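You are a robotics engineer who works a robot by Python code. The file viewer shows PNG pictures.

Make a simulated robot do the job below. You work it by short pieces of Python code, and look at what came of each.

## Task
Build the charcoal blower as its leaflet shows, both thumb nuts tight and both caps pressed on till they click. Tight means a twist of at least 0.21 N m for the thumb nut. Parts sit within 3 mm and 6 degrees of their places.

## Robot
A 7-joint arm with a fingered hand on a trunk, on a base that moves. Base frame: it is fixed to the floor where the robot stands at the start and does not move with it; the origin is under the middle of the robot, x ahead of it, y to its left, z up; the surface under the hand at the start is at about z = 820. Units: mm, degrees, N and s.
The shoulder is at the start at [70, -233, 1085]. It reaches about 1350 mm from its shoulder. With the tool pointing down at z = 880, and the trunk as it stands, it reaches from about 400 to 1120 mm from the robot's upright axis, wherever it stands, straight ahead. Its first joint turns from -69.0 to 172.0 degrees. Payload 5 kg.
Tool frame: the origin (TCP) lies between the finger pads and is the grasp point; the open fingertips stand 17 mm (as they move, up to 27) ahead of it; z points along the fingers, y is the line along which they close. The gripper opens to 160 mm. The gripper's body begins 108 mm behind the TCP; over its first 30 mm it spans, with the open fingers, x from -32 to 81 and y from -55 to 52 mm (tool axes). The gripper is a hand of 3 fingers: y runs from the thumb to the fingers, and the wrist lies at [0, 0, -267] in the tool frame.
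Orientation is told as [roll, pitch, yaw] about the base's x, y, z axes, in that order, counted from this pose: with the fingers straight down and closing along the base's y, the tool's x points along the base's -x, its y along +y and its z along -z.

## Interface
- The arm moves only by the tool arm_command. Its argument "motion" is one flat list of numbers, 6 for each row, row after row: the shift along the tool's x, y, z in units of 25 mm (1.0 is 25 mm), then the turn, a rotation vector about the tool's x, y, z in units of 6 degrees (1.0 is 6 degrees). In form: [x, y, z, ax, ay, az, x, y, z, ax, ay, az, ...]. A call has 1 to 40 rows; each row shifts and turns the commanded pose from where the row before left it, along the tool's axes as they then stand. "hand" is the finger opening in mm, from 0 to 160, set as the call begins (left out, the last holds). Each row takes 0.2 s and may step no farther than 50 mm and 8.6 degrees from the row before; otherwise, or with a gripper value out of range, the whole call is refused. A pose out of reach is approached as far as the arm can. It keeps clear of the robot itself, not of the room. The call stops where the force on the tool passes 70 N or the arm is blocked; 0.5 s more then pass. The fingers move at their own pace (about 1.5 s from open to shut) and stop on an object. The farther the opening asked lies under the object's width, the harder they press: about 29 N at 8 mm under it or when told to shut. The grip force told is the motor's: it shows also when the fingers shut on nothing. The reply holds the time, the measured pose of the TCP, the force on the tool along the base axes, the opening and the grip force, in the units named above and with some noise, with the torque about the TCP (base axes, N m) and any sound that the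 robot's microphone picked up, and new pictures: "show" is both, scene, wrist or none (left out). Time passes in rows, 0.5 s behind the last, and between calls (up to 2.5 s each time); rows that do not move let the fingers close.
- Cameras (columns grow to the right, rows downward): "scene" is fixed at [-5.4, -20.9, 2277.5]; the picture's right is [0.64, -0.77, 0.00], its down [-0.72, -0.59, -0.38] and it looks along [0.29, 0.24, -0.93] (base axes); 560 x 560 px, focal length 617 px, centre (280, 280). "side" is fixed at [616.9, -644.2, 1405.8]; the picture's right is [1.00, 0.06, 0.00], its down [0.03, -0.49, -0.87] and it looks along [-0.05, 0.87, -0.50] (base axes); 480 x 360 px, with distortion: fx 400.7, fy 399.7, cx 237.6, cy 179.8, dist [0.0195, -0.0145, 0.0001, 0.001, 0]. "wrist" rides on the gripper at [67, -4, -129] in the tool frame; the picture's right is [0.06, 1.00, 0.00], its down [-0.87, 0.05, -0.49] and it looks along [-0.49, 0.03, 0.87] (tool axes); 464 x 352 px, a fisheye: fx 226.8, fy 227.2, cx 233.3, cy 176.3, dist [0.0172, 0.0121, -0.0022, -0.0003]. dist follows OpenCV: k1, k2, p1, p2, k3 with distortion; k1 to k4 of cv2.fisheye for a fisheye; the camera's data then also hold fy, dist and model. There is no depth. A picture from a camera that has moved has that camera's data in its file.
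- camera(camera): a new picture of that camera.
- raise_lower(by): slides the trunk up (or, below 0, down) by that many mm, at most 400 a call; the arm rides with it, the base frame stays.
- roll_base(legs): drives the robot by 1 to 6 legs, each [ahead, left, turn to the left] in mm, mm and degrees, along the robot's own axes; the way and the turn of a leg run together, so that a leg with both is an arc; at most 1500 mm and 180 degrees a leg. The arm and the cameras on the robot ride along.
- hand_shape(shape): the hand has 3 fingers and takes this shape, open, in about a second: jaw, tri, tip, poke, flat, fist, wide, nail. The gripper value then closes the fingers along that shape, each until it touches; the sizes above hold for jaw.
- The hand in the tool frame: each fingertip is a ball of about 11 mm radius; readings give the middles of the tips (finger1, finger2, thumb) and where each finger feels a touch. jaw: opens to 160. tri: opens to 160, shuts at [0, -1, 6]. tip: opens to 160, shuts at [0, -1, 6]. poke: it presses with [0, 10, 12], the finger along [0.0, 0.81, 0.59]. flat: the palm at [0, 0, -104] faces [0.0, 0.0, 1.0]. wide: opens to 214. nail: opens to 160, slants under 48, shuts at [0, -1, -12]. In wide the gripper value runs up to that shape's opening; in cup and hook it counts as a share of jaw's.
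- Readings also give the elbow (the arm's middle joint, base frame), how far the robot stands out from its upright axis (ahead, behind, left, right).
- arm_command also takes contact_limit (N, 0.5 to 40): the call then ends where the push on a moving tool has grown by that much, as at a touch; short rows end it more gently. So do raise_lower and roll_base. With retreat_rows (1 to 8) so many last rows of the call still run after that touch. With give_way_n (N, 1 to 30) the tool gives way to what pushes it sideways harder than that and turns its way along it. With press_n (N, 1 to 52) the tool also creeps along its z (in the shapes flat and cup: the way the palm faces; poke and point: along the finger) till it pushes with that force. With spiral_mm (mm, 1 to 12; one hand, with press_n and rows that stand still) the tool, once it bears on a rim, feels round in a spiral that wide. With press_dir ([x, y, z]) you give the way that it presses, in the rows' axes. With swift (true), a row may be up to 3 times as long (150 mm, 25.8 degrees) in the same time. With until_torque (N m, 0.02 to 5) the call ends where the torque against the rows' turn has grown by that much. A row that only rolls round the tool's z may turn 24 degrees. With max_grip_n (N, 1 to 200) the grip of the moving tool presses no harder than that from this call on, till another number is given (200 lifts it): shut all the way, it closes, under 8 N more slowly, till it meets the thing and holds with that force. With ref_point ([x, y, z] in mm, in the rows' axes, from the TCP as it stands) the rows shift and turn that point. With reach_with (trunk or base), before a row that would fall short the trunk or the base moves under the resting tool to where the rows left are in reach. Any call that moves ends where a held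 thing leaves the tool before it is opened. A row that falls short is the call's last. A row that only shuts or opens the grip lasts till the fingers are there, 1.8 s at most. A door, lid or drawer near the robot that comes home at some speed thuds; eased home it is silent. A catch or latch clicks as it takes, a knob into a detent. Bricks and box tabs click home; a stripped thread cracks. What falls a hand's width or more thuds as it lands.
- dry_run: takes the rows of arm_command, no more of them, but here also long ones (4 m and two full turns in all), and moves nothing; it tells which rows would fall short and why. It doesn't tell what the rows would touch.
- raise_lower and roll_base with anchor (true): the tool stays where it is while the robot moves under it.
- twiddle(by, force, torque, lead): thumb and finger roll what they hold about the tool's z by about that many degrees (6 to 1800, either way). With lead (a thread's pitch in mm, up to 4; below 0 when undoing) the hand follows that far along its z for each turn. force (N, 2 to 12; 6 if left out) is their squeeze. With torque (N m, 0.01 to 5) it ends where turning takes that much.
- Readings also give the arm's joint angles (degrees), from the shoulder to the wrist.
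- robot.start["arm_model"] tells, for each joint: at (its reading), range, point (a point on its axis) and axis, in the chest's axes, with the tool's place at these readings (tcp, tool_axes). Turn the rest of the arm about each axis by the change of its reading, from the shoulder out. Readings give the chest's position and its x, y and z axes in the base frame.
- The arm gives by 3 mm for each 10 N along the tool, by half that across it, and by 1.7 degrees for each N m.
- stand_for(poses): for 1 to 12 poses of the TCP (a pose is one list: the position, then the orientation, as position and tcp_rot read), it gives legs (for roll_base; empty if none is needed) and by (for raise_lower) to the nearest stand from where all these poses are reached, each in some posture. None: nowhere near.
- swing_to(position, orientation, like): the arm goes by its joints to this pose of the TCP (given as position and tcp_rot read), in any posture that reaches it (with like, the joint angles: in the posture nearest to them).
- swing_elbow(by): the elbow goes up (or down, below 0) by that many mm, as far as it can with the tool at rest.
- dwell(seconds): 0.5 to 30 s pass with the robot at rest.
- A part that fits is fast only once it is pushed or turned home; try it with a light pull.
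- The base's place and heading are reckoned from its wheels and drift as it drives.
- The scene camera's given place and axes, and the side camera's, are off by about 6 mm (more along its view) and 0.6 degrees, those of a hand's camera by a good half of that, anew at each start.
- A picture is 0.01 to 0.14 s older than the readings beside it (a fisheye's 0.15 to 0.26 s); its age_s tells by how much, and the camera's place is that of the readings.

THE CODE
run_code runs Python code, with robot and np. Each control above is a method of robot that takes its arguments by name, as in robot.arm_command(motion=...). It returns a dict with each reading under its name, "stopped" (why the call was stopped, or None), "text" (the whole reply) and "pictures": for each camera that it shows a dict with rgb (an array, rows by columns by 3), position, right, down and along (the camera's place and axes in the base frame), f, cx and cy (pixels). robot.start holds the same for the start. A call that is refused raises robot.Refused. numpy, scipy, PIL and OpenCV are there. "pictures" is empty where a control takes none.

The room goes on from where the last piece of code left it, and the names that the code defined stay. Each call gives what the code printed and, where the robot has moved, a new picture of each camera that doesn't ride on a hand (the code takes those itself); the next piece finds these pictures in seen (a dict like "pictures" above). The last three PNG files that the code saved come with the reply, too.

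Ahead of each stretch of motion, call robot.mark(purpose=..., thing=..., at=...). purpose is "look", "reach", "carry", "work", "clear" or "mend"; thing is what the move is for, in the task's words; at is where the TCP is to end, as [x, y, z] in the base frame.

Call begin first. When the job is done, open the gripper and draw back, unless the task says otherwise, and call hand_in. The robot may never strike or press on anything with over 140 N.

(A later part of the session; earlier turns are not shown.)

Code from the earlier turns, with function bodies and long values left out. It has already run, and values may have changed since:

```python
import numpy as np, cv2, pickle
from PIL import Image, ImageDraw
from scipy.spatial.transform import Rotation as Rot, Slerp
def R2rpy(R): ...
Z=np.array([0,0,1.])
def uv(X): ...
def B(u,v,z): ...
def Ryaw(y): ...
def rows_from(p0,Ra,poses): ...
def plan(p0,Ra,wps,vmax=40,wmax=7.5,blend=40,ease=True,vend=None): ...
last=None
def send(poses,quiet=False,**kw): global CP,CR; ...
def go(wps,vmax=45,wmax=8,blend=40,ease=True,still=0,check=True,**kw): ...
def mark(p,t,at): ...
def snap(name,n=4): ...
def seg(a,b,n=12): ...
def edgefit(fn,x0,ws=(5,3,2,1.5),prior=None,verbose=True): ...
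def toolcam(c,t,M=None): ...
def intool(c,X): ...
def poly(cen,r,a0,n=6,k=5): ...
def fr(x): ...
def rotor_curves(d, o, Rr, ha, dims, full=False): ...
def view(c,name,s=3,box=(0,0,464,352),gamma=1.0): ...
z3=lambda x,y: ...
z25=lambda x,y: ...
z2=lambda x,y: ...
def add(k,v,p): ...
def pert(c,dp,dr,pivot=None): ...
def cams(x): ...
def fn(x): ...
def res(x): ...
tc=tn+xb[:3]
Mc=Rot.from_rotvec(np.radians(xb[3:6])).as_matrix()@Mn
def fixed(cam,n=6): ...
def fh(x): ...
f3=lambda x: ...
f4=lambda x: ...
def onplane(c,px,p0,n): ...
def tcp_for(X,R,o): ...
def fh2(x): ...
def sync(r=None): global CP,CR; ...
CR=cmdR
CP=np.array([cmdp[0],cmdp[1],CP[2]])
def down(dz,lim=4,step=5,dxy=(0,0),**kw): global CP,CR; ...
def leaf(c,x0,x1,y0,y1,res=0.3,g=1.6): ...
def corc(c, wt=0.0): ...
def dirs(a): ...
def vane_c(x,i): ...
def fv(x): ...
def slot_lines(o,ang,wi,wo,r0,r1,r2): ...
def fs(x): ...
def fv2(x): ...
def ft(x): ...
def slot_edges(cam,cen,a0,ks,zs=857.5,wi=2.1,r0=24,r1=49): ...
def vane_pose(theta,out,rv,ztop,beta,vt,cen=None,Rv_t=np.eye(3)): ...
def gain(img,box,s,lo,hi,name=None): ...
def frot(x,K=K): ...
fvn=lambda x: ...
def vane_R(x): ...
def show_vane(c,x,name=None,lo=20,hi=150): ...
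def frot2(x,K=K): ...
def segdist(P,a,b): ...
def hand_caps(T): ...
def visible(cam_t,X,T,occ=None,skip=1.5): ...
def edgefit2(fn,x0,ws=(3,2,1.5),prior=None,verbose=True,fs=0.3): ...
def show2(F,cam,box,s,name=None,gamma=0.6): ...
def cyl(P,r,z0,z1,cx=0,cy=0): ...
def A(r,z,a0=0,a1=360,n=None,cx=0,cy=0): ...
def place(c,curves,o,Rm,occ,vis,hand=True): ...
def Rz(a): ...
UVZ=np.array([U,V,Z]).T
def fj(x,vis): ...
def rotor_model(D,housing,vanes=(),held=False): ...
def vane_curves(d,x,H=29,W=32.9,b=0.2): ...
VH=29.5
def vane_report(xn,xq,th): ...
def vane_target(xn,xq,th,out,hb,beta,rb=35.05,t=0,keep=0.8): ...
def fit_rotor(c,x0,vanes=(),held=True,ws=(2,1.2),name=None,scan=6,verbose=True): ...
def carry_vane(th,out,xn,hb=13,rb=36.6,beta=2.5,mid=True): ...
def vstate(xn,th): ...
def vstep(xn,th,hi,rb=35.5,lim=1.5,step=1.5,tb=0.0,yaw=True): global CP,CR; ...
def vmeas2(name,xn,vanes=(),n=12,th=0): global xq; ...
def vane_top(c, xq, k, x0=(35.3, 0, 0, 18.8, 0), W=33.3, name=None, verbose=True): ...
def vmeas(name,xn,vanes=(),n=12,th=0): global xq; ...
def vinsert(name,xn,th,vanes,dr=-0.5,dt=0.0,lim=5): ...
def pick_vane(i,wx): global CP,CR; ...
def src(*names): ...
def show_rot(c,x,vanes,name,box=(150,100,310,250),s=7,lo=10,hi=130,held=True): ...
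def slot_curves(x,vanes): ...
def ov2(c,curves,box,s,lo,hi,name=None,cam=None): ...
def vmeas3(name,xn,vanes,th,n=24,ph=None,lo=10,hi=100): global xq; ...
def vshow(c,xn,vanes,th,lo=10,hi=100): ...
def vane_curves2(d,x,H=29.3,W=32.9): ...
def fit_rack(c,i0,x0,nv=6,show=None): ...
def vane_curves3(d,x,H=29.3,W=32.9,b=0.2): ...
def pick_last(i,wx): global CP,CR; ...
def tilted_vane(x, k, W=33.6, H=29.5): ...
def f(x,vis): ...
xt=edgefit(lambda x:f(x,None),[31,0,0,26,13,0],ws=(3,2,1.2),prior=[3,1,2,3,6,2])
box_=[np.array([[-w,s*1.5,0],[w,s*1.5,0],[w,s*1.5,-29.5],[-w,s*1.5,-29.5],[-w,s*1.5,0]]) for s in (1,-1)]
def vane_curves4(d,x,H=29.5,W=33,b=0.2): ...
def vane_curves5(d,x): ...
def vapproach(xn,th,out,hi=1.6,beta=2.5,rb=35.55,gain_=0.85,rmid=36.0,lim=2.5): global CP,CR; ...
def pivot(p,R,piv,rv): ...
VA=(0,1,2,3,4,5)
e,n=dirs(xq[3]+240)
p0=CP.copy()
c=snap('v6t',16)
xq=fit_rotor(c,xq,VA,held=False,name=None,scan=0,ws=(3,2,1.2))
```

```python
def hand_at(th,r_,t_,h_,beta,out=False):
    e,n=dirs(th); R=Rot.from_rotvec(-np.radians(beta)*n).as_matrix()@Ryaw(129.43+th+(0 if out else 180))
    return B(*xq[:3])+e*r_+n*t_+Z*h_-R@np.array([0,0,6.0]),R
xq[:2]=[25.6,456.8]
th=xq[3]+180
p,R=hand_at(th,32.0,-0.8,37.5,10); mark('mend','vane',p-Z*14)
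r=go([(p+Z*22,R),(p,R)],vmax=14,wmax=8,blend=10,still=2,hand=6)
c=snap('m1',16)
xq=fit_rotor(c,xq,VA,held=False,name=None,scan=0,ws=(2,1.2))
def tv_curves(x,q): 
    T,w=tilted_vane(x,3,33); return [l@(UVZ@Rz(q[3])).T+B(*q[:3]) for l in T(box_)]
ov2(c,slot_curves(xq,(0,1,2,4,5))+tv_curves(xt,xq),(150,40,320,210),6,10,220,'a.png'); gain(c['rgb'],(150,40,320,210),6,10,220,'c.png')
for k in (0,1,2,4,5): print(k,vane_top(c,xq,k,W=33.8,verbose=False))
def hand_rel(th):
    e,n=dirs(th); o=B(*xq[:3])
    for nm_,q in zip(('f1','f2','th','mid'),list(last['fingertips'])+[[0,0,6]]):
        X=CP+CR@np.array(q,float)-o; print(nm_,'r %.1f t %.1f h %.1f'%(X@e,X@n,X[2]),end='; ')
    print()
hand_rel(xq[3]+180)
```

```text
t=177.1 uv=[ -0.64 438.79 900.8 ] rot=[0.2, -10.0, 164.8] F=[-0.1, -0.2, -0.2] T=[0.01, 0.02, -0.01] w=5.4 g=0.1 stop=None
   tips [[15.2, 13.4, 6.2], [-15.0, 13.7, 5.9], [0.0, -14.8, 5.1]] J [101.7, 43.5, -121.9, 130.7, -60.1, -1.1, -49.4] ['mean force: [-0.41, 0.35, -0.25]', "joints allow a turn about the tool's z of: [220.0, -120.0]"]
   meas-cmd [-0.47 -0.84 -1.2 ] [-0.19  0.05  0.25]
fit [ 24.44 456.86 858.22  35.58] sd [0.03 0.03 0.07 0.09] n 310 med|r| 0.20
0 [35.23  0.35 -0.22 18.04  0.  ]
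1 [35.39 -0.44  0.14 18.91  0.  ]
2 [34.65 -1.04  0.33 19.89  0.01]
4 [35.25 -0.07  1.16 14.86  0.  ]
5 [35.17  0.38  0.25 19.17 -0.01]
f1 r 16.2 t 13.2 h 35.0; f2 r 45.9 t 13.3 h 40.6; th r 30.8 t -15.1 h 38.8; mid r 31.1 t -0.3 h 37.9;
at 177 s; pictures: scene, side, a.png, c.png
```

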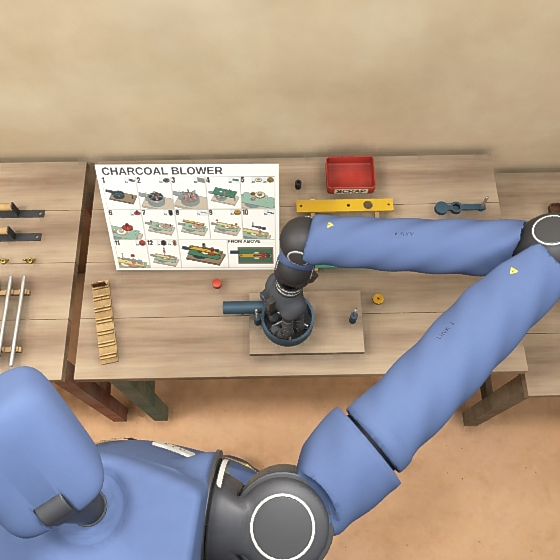

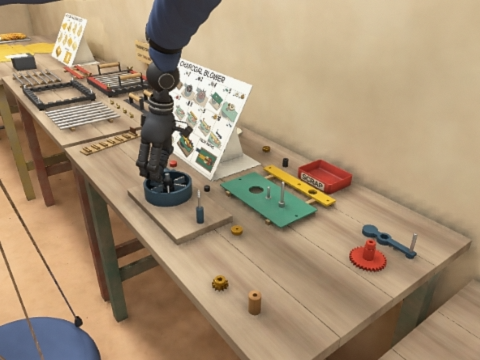

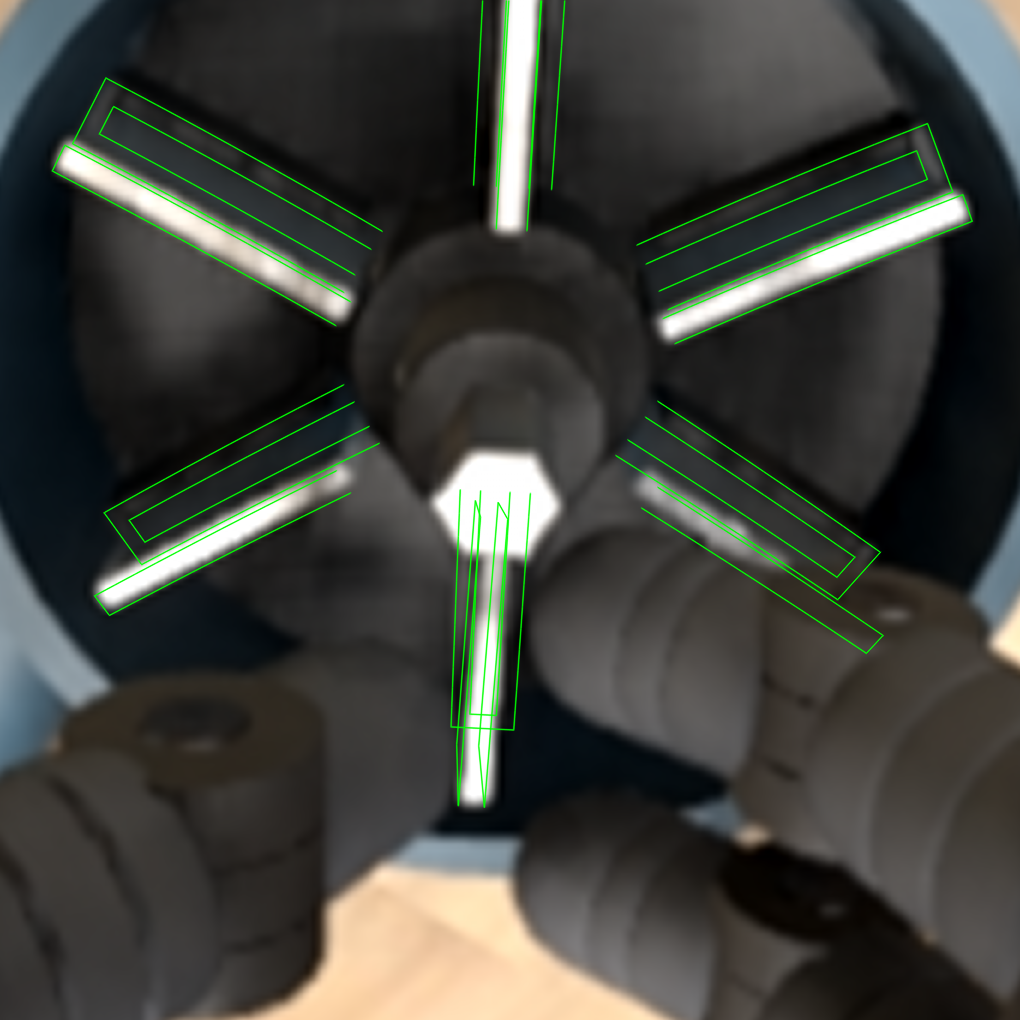

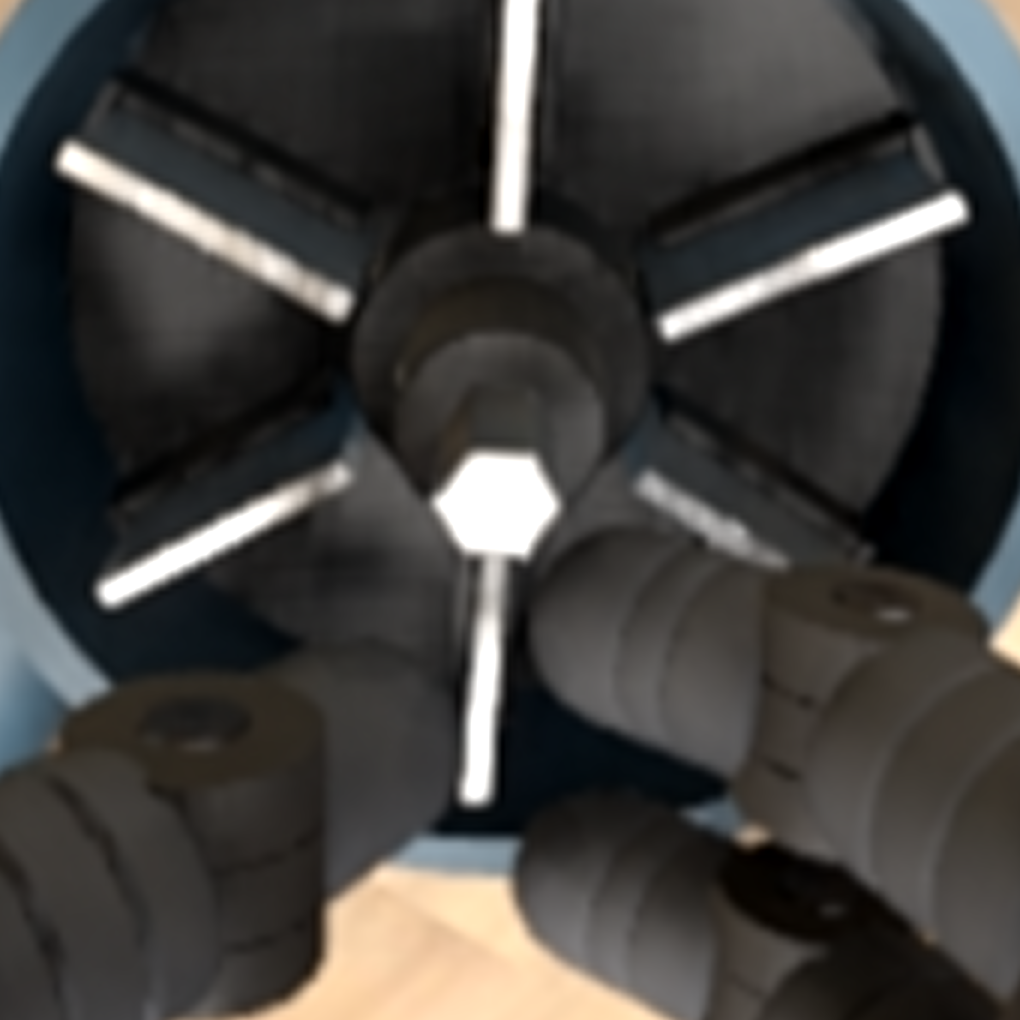

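```python
e,n=dirs(xq[3]+180)
r=down(14.5,lim=4,step=2.5,dxy=tuple(uv(0.6*e-0.4*n)[:2]))
c=snap('m2',12); xq=fit_rotor(c,xq,VA,held=False,name=None,scan=0,ws=(3,2,1.2)); hand_rel(xq[3]+180)
ov2(c,slot_curves(xq,(0,1,2,4,5))+tv_curves(xt,xq),(150,60,320,230),6,10,220,'a.png');
```

```text
t=178.7 uv=[ -2.19 439.42 889.3 ] rot=[0.2, -10.0, 164.8] F=[-0.2, -0.2, 1.9] T=[-0.01, 0.0, 0.01] w=5.4 g=0.2 stop=None
   tips [[14.7, 12.7, 5.6], [-15.7, 12.7, 6.8], [0.0, -14.8, 5.1]] J [100.3, 43.2, -122.2, 129.9, -59.6, -2.2, -50.1] ['touch: [[24.0, 20.8, 6.9], [-22.7, 15.0, 12.2], -]', "joints allow a turn about the tool's z of: [220.0, -120.0]"]
   meas-cmd [-1.3  -0.19  1.8 ] [-0.19  0.05  0.25]
fit [ 25.03 455.92 856.63  36.85] sd [0.02 0.03 0.06 0.08] n 305 med|r| 0.20
f1 r 17.4 t 10.6 h 22.8; f2 r 47.5 t 9.7 h 26.9; th r 31.0 t -17.3 h 25.8; mid r 31.6 t -2.5 h 25.0;
at 179 s; pictures: scene, side, a.png
```

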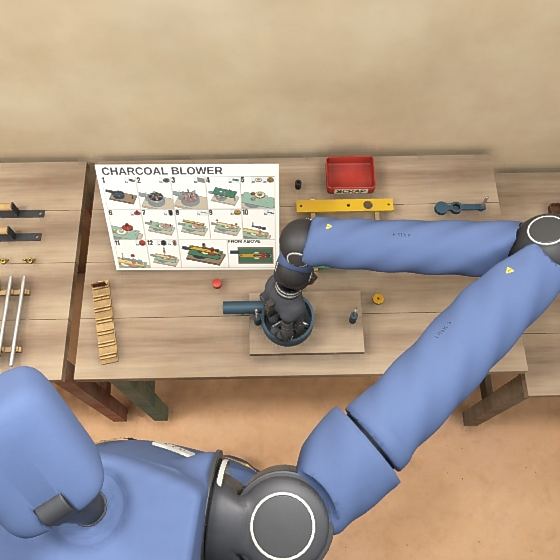

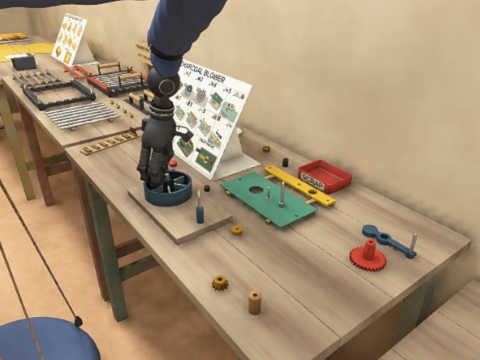

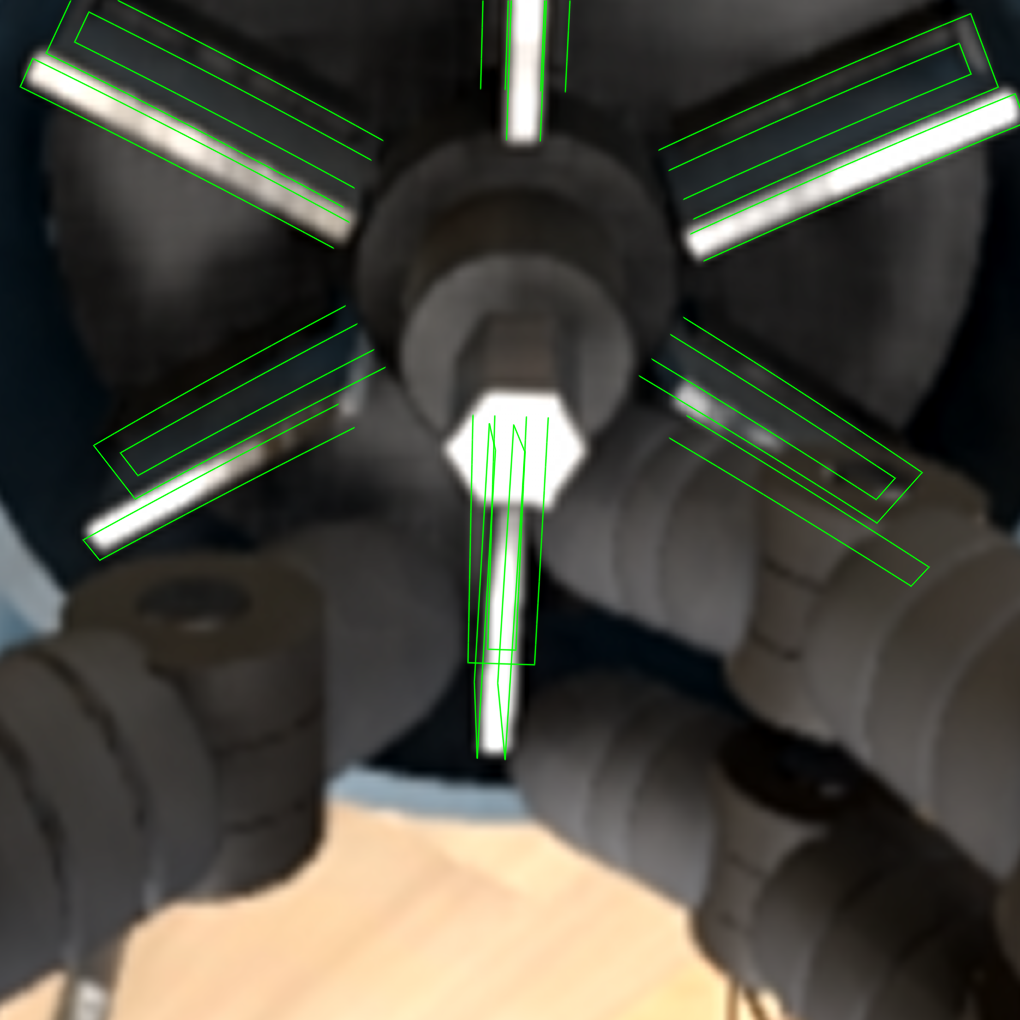

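```python
e,n=dirs(xq[3]+180); p0=CP.copy()
r=send([(p0+n*0.7-e*0.3,CR),(p0+n*1.2-e*0.5-Z*0.6,CR),(p0+n*1.2-e*0.5-Z*1.2,CR)],hand=2.5,contact_limit=5)
r=send([(CP,CR)],hand=0,max_grip_n=8)
c=snap('m3',12); xq=fit_rotor(c,xq,VA,held=False,name=None,scan=0,ws=(3,2,1.2)); hand_rel(xq[3]+180)
ov2(c,slot_curves(xq,(0,1,2,4,5))+tv_curves(xt,xq),(170,100,300,230),8,10,220,'a.png'); gain(c['rgb'],(170,100,300,230),8,10,220,'c.png');
```

```text
t=180.2 uv=[  0.36 438.74 887.2 ] rot=[0.2, -10.0, 164.8] F=[-0.1, -0.6, 3.7] T=[-0.01, 0.09, -0.03] w=0.2 g=7.9 stop=None
   tips [[15.3, 10.2, 5.7], [-14.7, 9.5, 6.5], [-0.5, -10.8, 5.1]] J [100.3, 43.3, -122.2, 130.0, -59.6, -2.2, -50.1] ['touch: [[20.5, 8.5, 11.0], [-18.4, 7.3, 8.6], [-0.1, -1.7, 4.5]]', "joints allow a turn about the tool's z of: [220.0, -120.0]"]
   meas-cmd [ 0.13 -0.2   0.9 ] [-0.19  0.05  0.25]
t=180.6 uv=[  0.36 438.74 887.2 ] rot=[0.2, -10.1, 164.8] F=[0.4, -0.4, 5.2] T=[-0.06, 0.09, 0.0] w=0.2 g=8.1 stop=None
   tips [[15.3, 10.2, 5.7], [-14.7, 9.5, 6.5], [-0.5, -10.5, 3.9]] J [100.3, 43.3, -122.2, 129.9, -59.6, -2.1, -50.2] ['mean force: [0.1, -0.43, 4.02]', 'touch: [[20.2, 9.5, 11.5], [-18.7, 6.3, 8.5], [0.2, -0.6, 5.3]]', "joints allow a turn about the tool's z of: [220.0, -120.0]"]
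   meas-cmd [ 0.13 -0.2   0.9 ] [-0.16  0.15  0.25]
fit [ 25.25 456.96 856.86  37.06] sd [0.03 0.02 0.06 0.08] n 299 med|r| 0.21
f1 r 17.1 t 10.0 h 21.2; f2 r 46.7 t 8.3 h 25.6; th r 31.6 t -11.2 h 25.7; mid r 31.9 t -0.7 h 23.5;
at 181 s; pictures: scene, side, a.png, c.png
```

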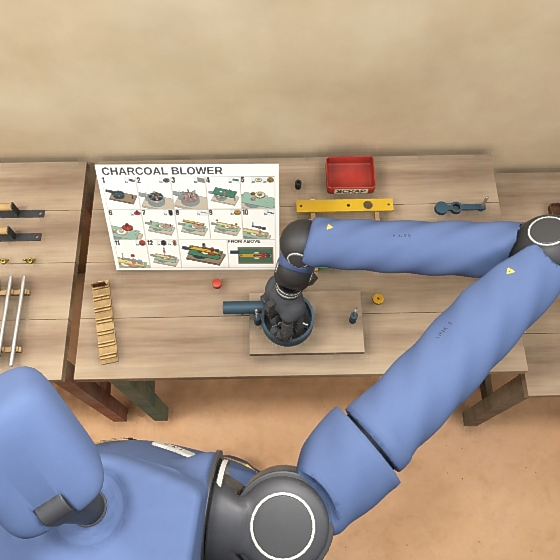

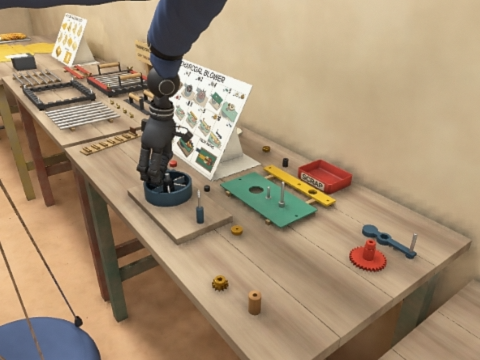

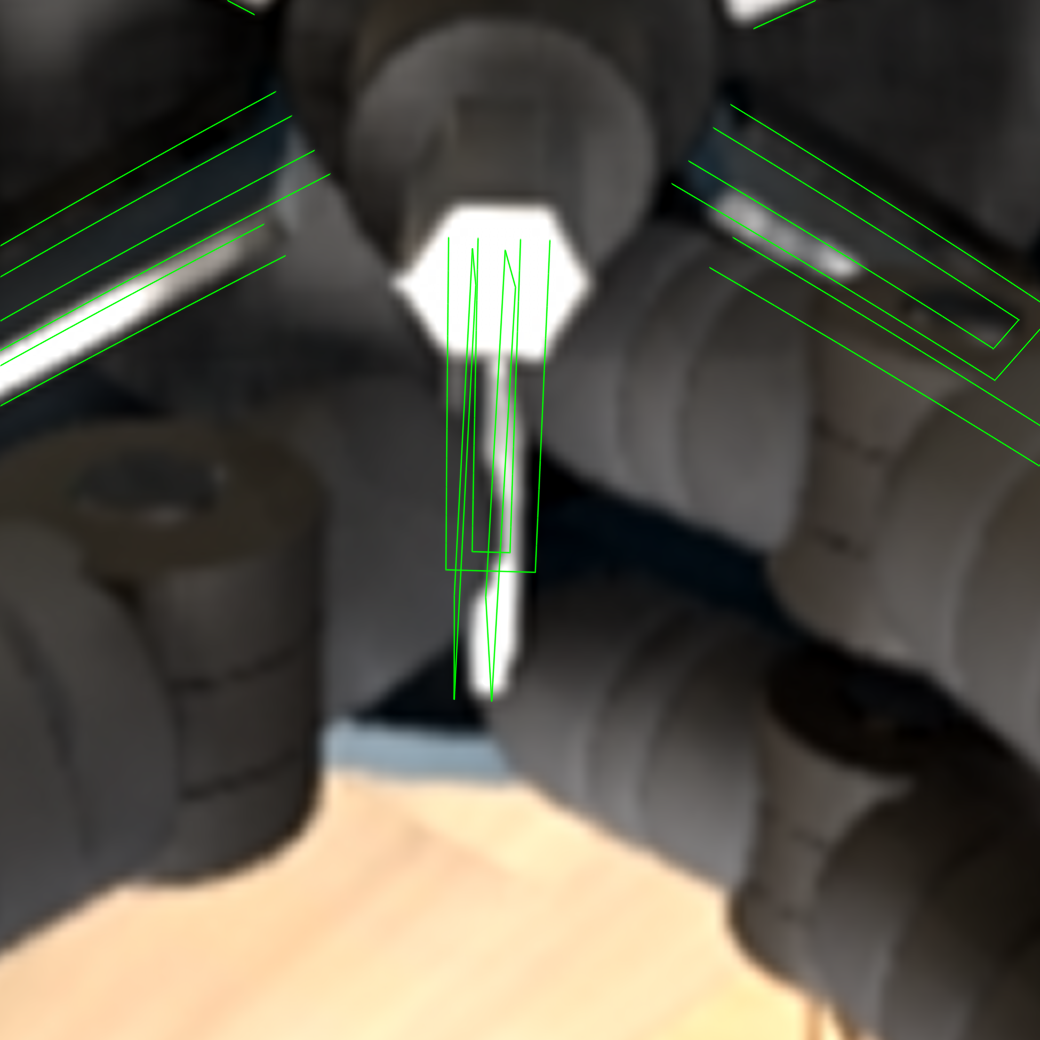

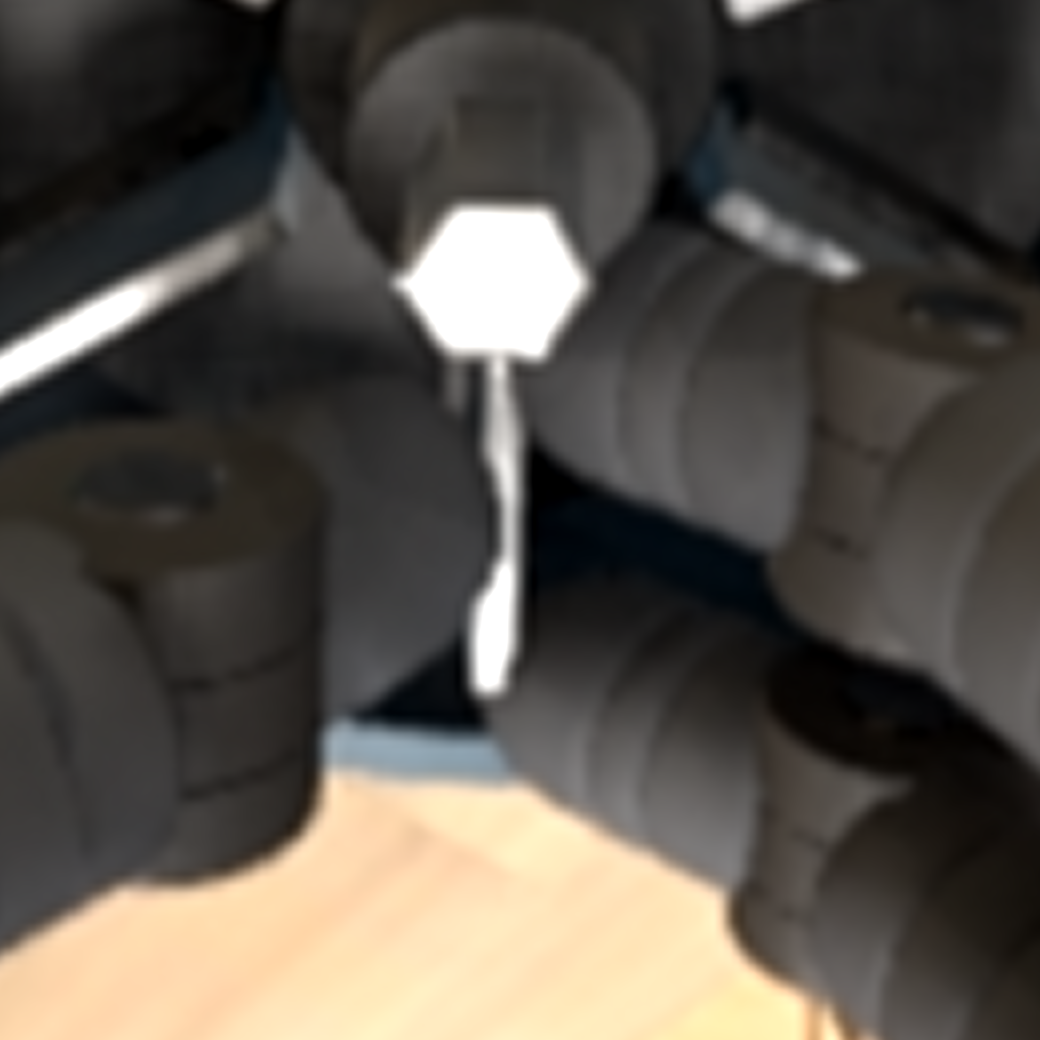

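```python
# in-hand pose from the world fit
T,w=tilted_vane(xt,3,33); Q=UVZ@Rz(xq[3]); o=B(*xq[:3])
P=T([np.array([[0,0,0],[-w,0,0],[0,0,-29.5]])])[0]@Q.T+o; Pt=(P-CP)@CR; print(Pt)
p0=CP.copy()
r=send([(p0+Z*h,CR) for h in (2,5,9,14,20,27,34,38,38,38)])
c=snap('m4',16); d=toolcam(c,tc,Mc)
x0=np.array([Pt[0,0],1.2,Pt[0,2],0,4,-12.0])
box=(207,112,257,207); dd=corc(c)
Image.fromarray(np.hstack([ov2(c,[CP+k[1]@CR.T for k in vane_curves(dd,x0)],box,10,10,150),gain(c['rgb'],box,10,10,150),gain(c['rgb'],box,10,10,255)])).save('b.png'); view(c,'a.png',2.5)
```

```text
[[ 2.62  0.09  5.09]
 [18.73  0.04  8.63]
 [-3.71 -0.41 33.9 ]]
t=182.7 uv=[ -1.46 437.78 924.  ] rot=[0.1, -9.9, 164.8] F=[-0.1, -0.2, -0.8] T=[0.01, -0.01, 0.01] w=1.2 g=6.3 stop=None
   tips [[15.3, 10.2, 5.7], [-14.8, 10.5, 5.5], [-0.5, -10.5, 3.9]] J [104.2, 43.8, -121.2, 132.0, -61.0, 1.1, -48.1] ['mean force: [0.07, -0.26, -0.13]', 'touch: [[14.3, 3.1, 7.9], [-13.9, 2.5, 4.9], [0.1, -1.3, 5.1]]', "joints allow a turn about the tool's z of: [220.0, -120.0]"]
   meas-cmd [-1.69 -1.16 -0.3 ] [-0.12 -0.07  0.23]
at 183 s; pictures: scene, side, b.png, a.png
```

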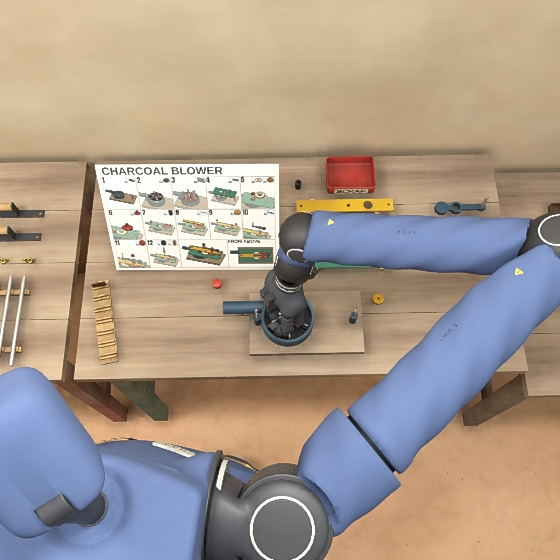

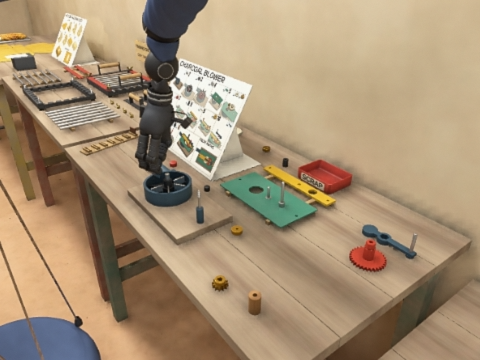

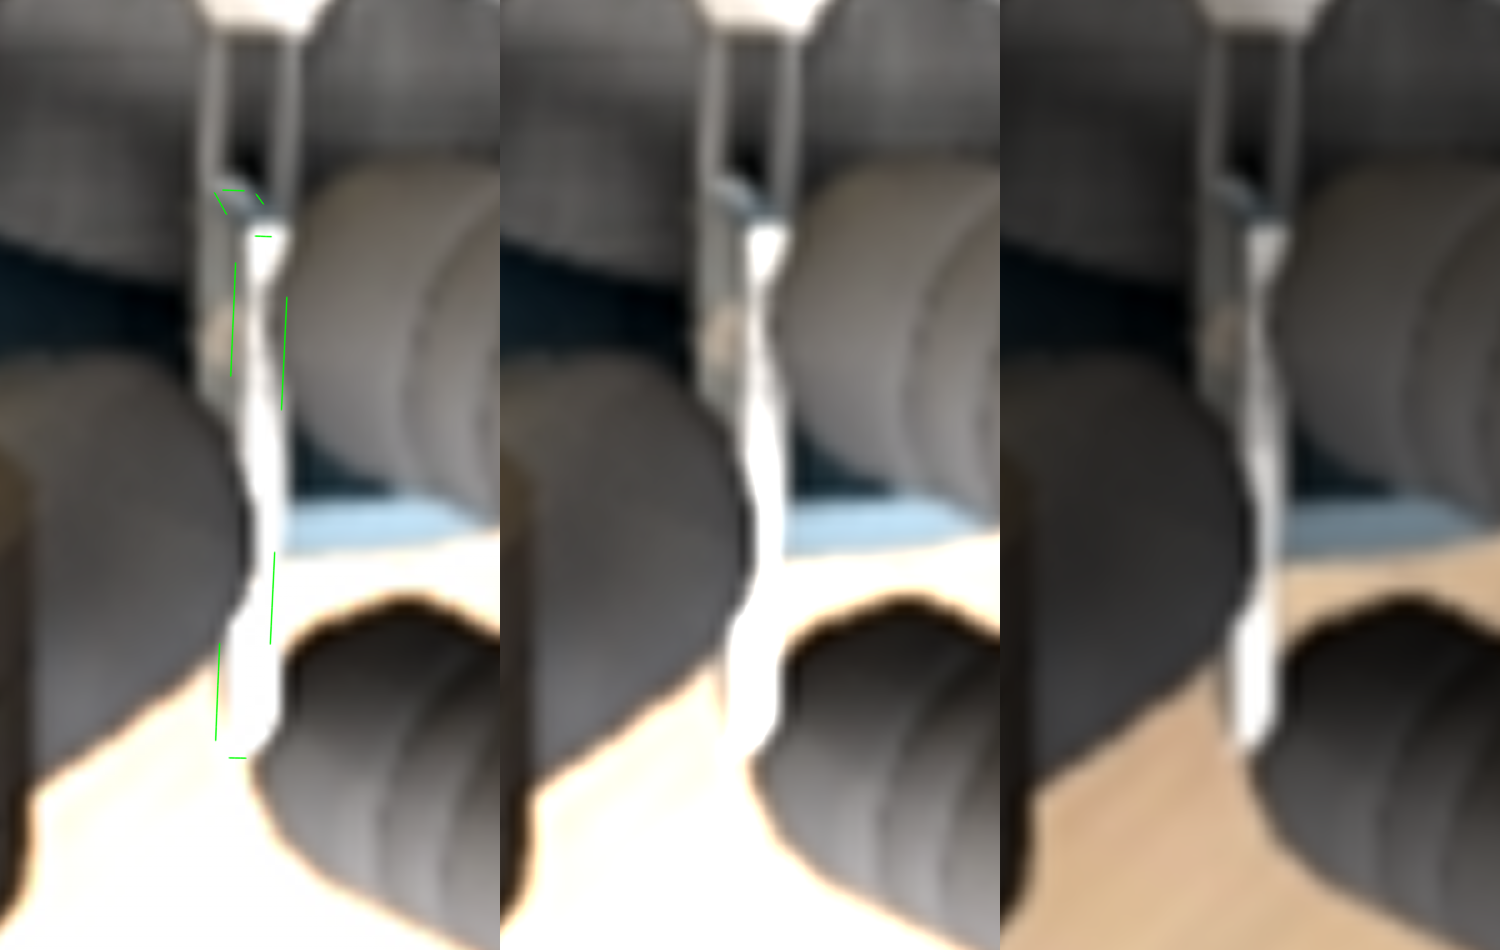

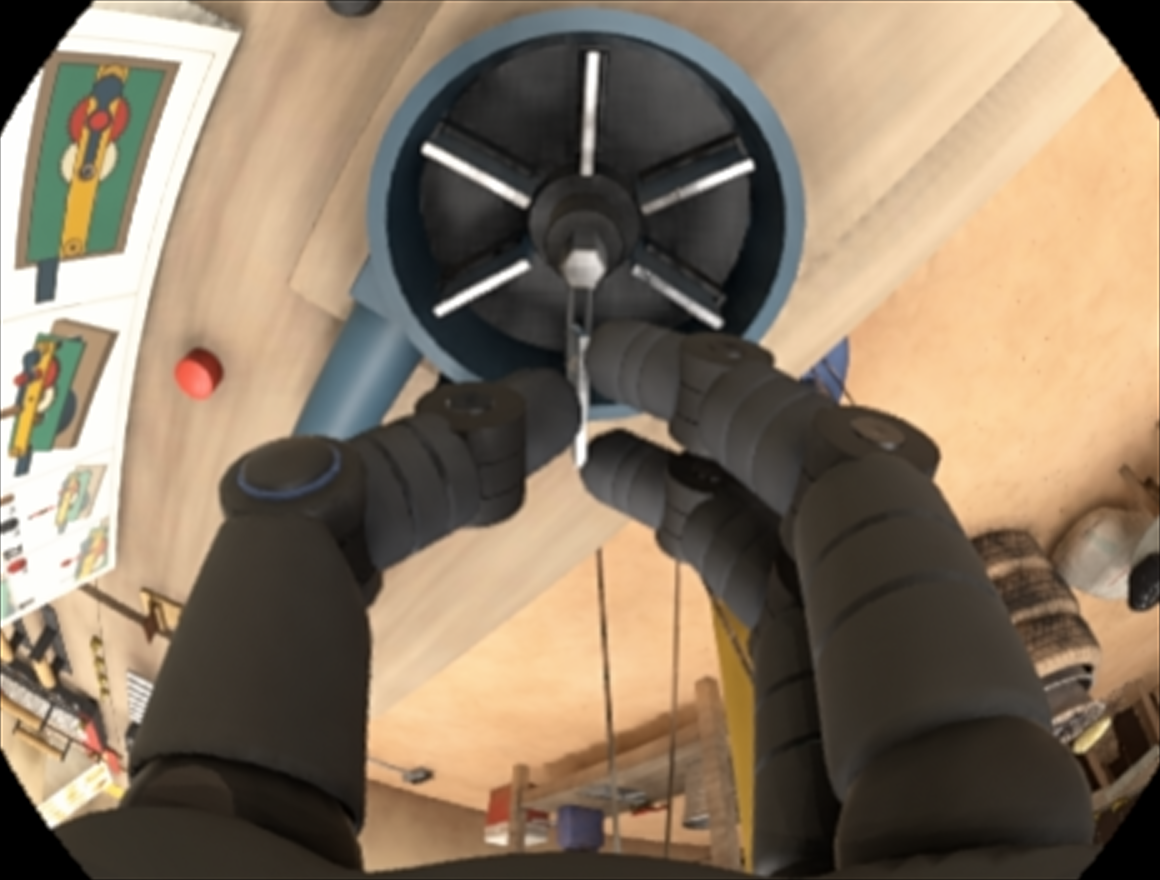

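```python
def vane_curves6(d,x,H=29.5,W=33.4,b=0.1):
    e,n,dn=vane_R(x).T; o=np.array(x[:3]); w,t=W/2,1.55
    return [(d,seg(o+e*15.5-n*t,o+e*5-n*t,8)),(d,seg(o+e*5+n*t,o-e*3+n*t,8)),(d,seg(o-e*14.5-n*t,o-e*9-n*t,8)),
         (d,seg(o+e*w-n*.8,o+e*w+n*.8,4)),(d,seg(o-e*w-n*.8,o-e*w+n*.1,4)),
         (d,seg(o+e*10+dn*H-n*t,o-e*1+dn*H-n*t,8)),(d,seg(o+e*w+dn*H-n*.6,o+e*w+dn*H+n*.9,4))]
c=snap('m4',30); d=toolcam(c,tc,Mc)
x=edgefit(lambda x:vane_curves6(d,x),[3.1,1.9,5.1,0,6,-12],ws=(1.5,1),prior=[1,1,0.3,3,3,2])
box=(212,122,252,192); dd=corc(c)
Image.fromarray(np.hstack([ov2(c,[CP+k[1]@CR.T for k in vane_curves6(dd,x)],box,13,10,150),ov2(c,[CP+k[1]@CR.T for k in vane_curves6(dd,x)],box,13,10,255),gain(c['rgb'],box,13,30,130)])).save('b.png')
xq=fit_rotor(c,xq,(0,1,2,4,5),held=True,name=None,scan=0,ws=(3,2,1.2)); ov2(c,slot_curves(xq,(0,1,2,4,5)),(160,10,310,160),7,10,220,'a.png')
xn=x.copy(); print(xn,VH)
p,R=vane_target(xn,xq,xq[3]+180,True,13,0.5,rb=36.3); print(uv(p),R2rpy(R))
pm=B(xq[0]-35,xq[1]-27,945)
ps=plan(CP,CR,[(pm,Ryaw(76)),(p+Z*25,R),(p,R)],vmax=20,wmax=8,blend=15); print(len(ps),robot.dry_run(motion=rows_from(CP,CR,ps))['text'])
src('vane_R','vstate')
```

```text
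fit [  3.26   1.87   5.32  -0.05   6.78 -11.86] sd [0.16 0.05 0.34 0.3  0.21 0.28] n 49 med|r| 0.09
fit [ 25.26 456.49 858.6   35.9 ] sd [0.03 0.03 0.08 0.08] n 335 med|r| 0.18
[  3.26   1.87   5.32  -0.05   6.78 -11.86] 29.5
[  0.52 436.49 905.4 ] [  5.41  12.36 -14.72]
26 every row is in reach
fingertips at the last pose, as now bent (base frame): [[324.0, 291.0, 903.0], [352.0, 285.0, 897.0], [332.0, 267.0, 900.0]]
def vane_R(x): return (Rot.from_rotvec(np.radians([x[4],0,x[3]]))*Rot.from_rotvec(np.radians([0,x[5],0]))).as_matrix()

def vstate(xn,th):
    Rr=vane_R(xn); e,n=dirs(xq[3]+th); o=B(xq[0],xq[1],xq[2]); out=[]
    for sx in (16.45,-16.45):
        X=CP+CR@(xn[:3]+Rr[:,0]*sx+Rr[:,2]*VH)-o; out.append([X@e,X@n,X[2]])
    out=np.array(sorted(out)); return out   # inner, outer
at 183 s; pictures: scene, side, b.png, a.png
```

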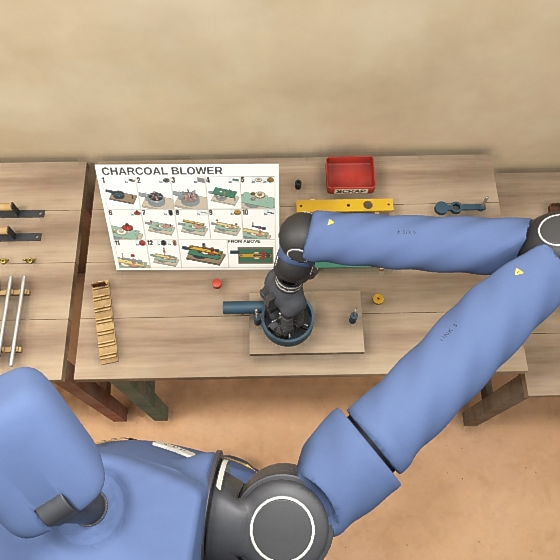

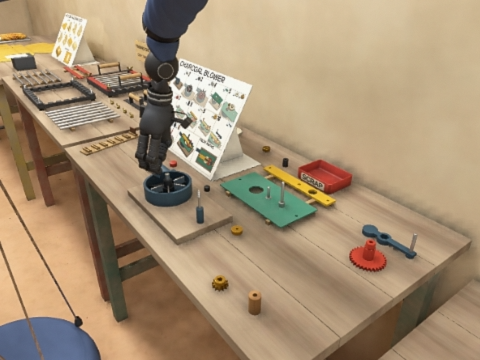

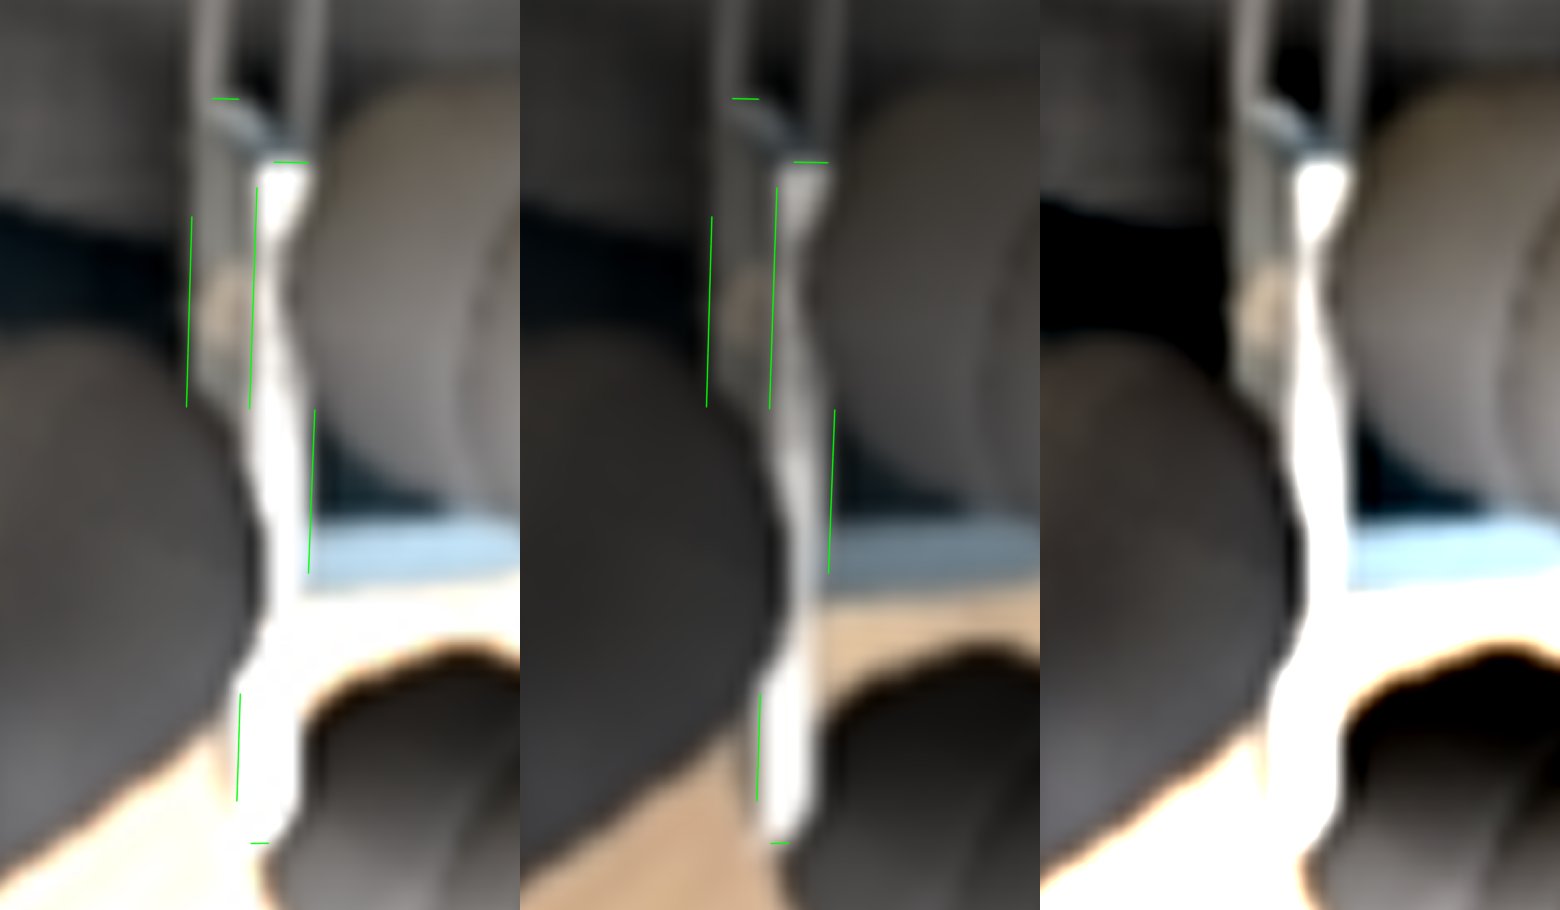

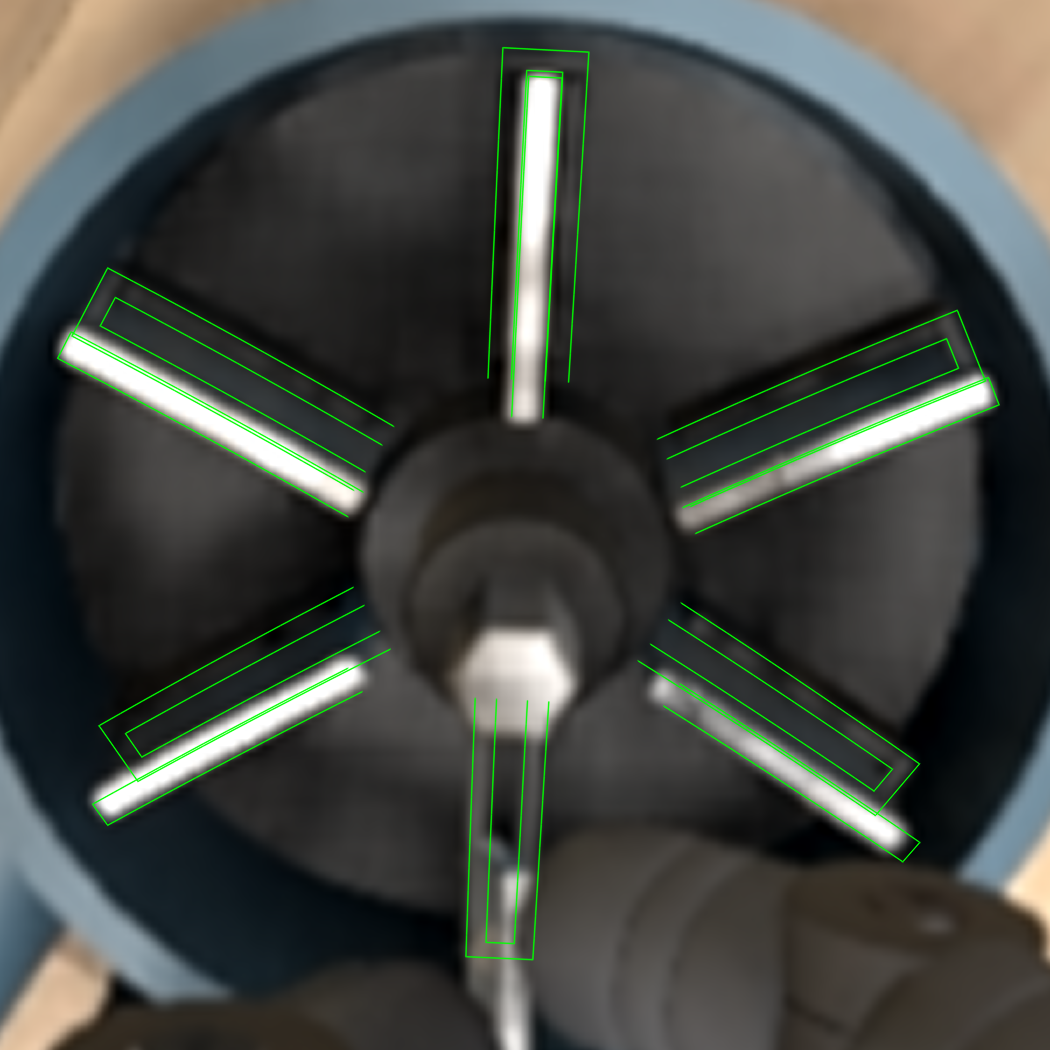

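```python
xq=np.array([24.5,457.3,858.5,35.9]); VN=(0,1,2,4,5)
p,R=vane_target(xn,xq,xq[3]+180,True,13,0.5,rb=36.3); mark('mend','vane',p-Z*17)
r=go([(pm,Ryaw(76)),(p+Z*28,R),(p,R)],vmax=20,wmax=8.3,blend=15,still=2)
c=vmeas3('m5',xn,VN,180,n=30,hi=130)
d=toolcam(c,tc,Mc); dd=corc(c)
Image.fromarray(np.hstack([ov2(c,[CP+k[1]@CR.T for k in vane_curves6(dd,xn)],box,13,10,150),gain(c['rgb'],box,13,10,150)])).save('c.png')
```

```text
t=188.5 uv=[ -0.89 436.28 904.7 ] rot=[5.2, 12.2, -14.7] F=[0.2, 0.0, 0.4] T=[-0.02, -0.03, -0.03] w=0.4 g=5.5 stop=None
   tips [[15.3, 10.2, 5.7], [-15.9, 9.3, 6.3], [-0.5, -10.4, 5.4]] J [98.0, 49.5, -117.0, 132.7, -59.5, -3.7, 126.9] ['mean force: [0.11, 0.13, -0.23]', 'touch: [[14.1, 2.2, 9.1], [-14.3, 0.5, 4.5], [0.5, -1.0, 5.9]]', "joints allow a turn about the tool's z of: [40.0, -300.0]"]
   meas-cmd [-0.65 -1.03 -0.6 ] [-0.24 -0.11  0.06]
fit [ 24.44 459.39 859.21  35.83] sd [0.06 0.05 0.11 0.18] n 176 med|r| 0.10
 top+x r=53.67 t=1.19 h=41.9; top-x r=20.78 t=0.99 h=41.6; bot+x r=53.93 t=1.87 h=12.4; bot-x r=21.03 t=1.68 h=12.1;
 f1 R=49.2 h=44.1; nail1 R=58.3 h=34.1; f2 R=20.5 h=37.6; nail2 R=15.8 h=24.7;
at 188 s; pictures: scene, side, a.png, b.png, c.png
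```

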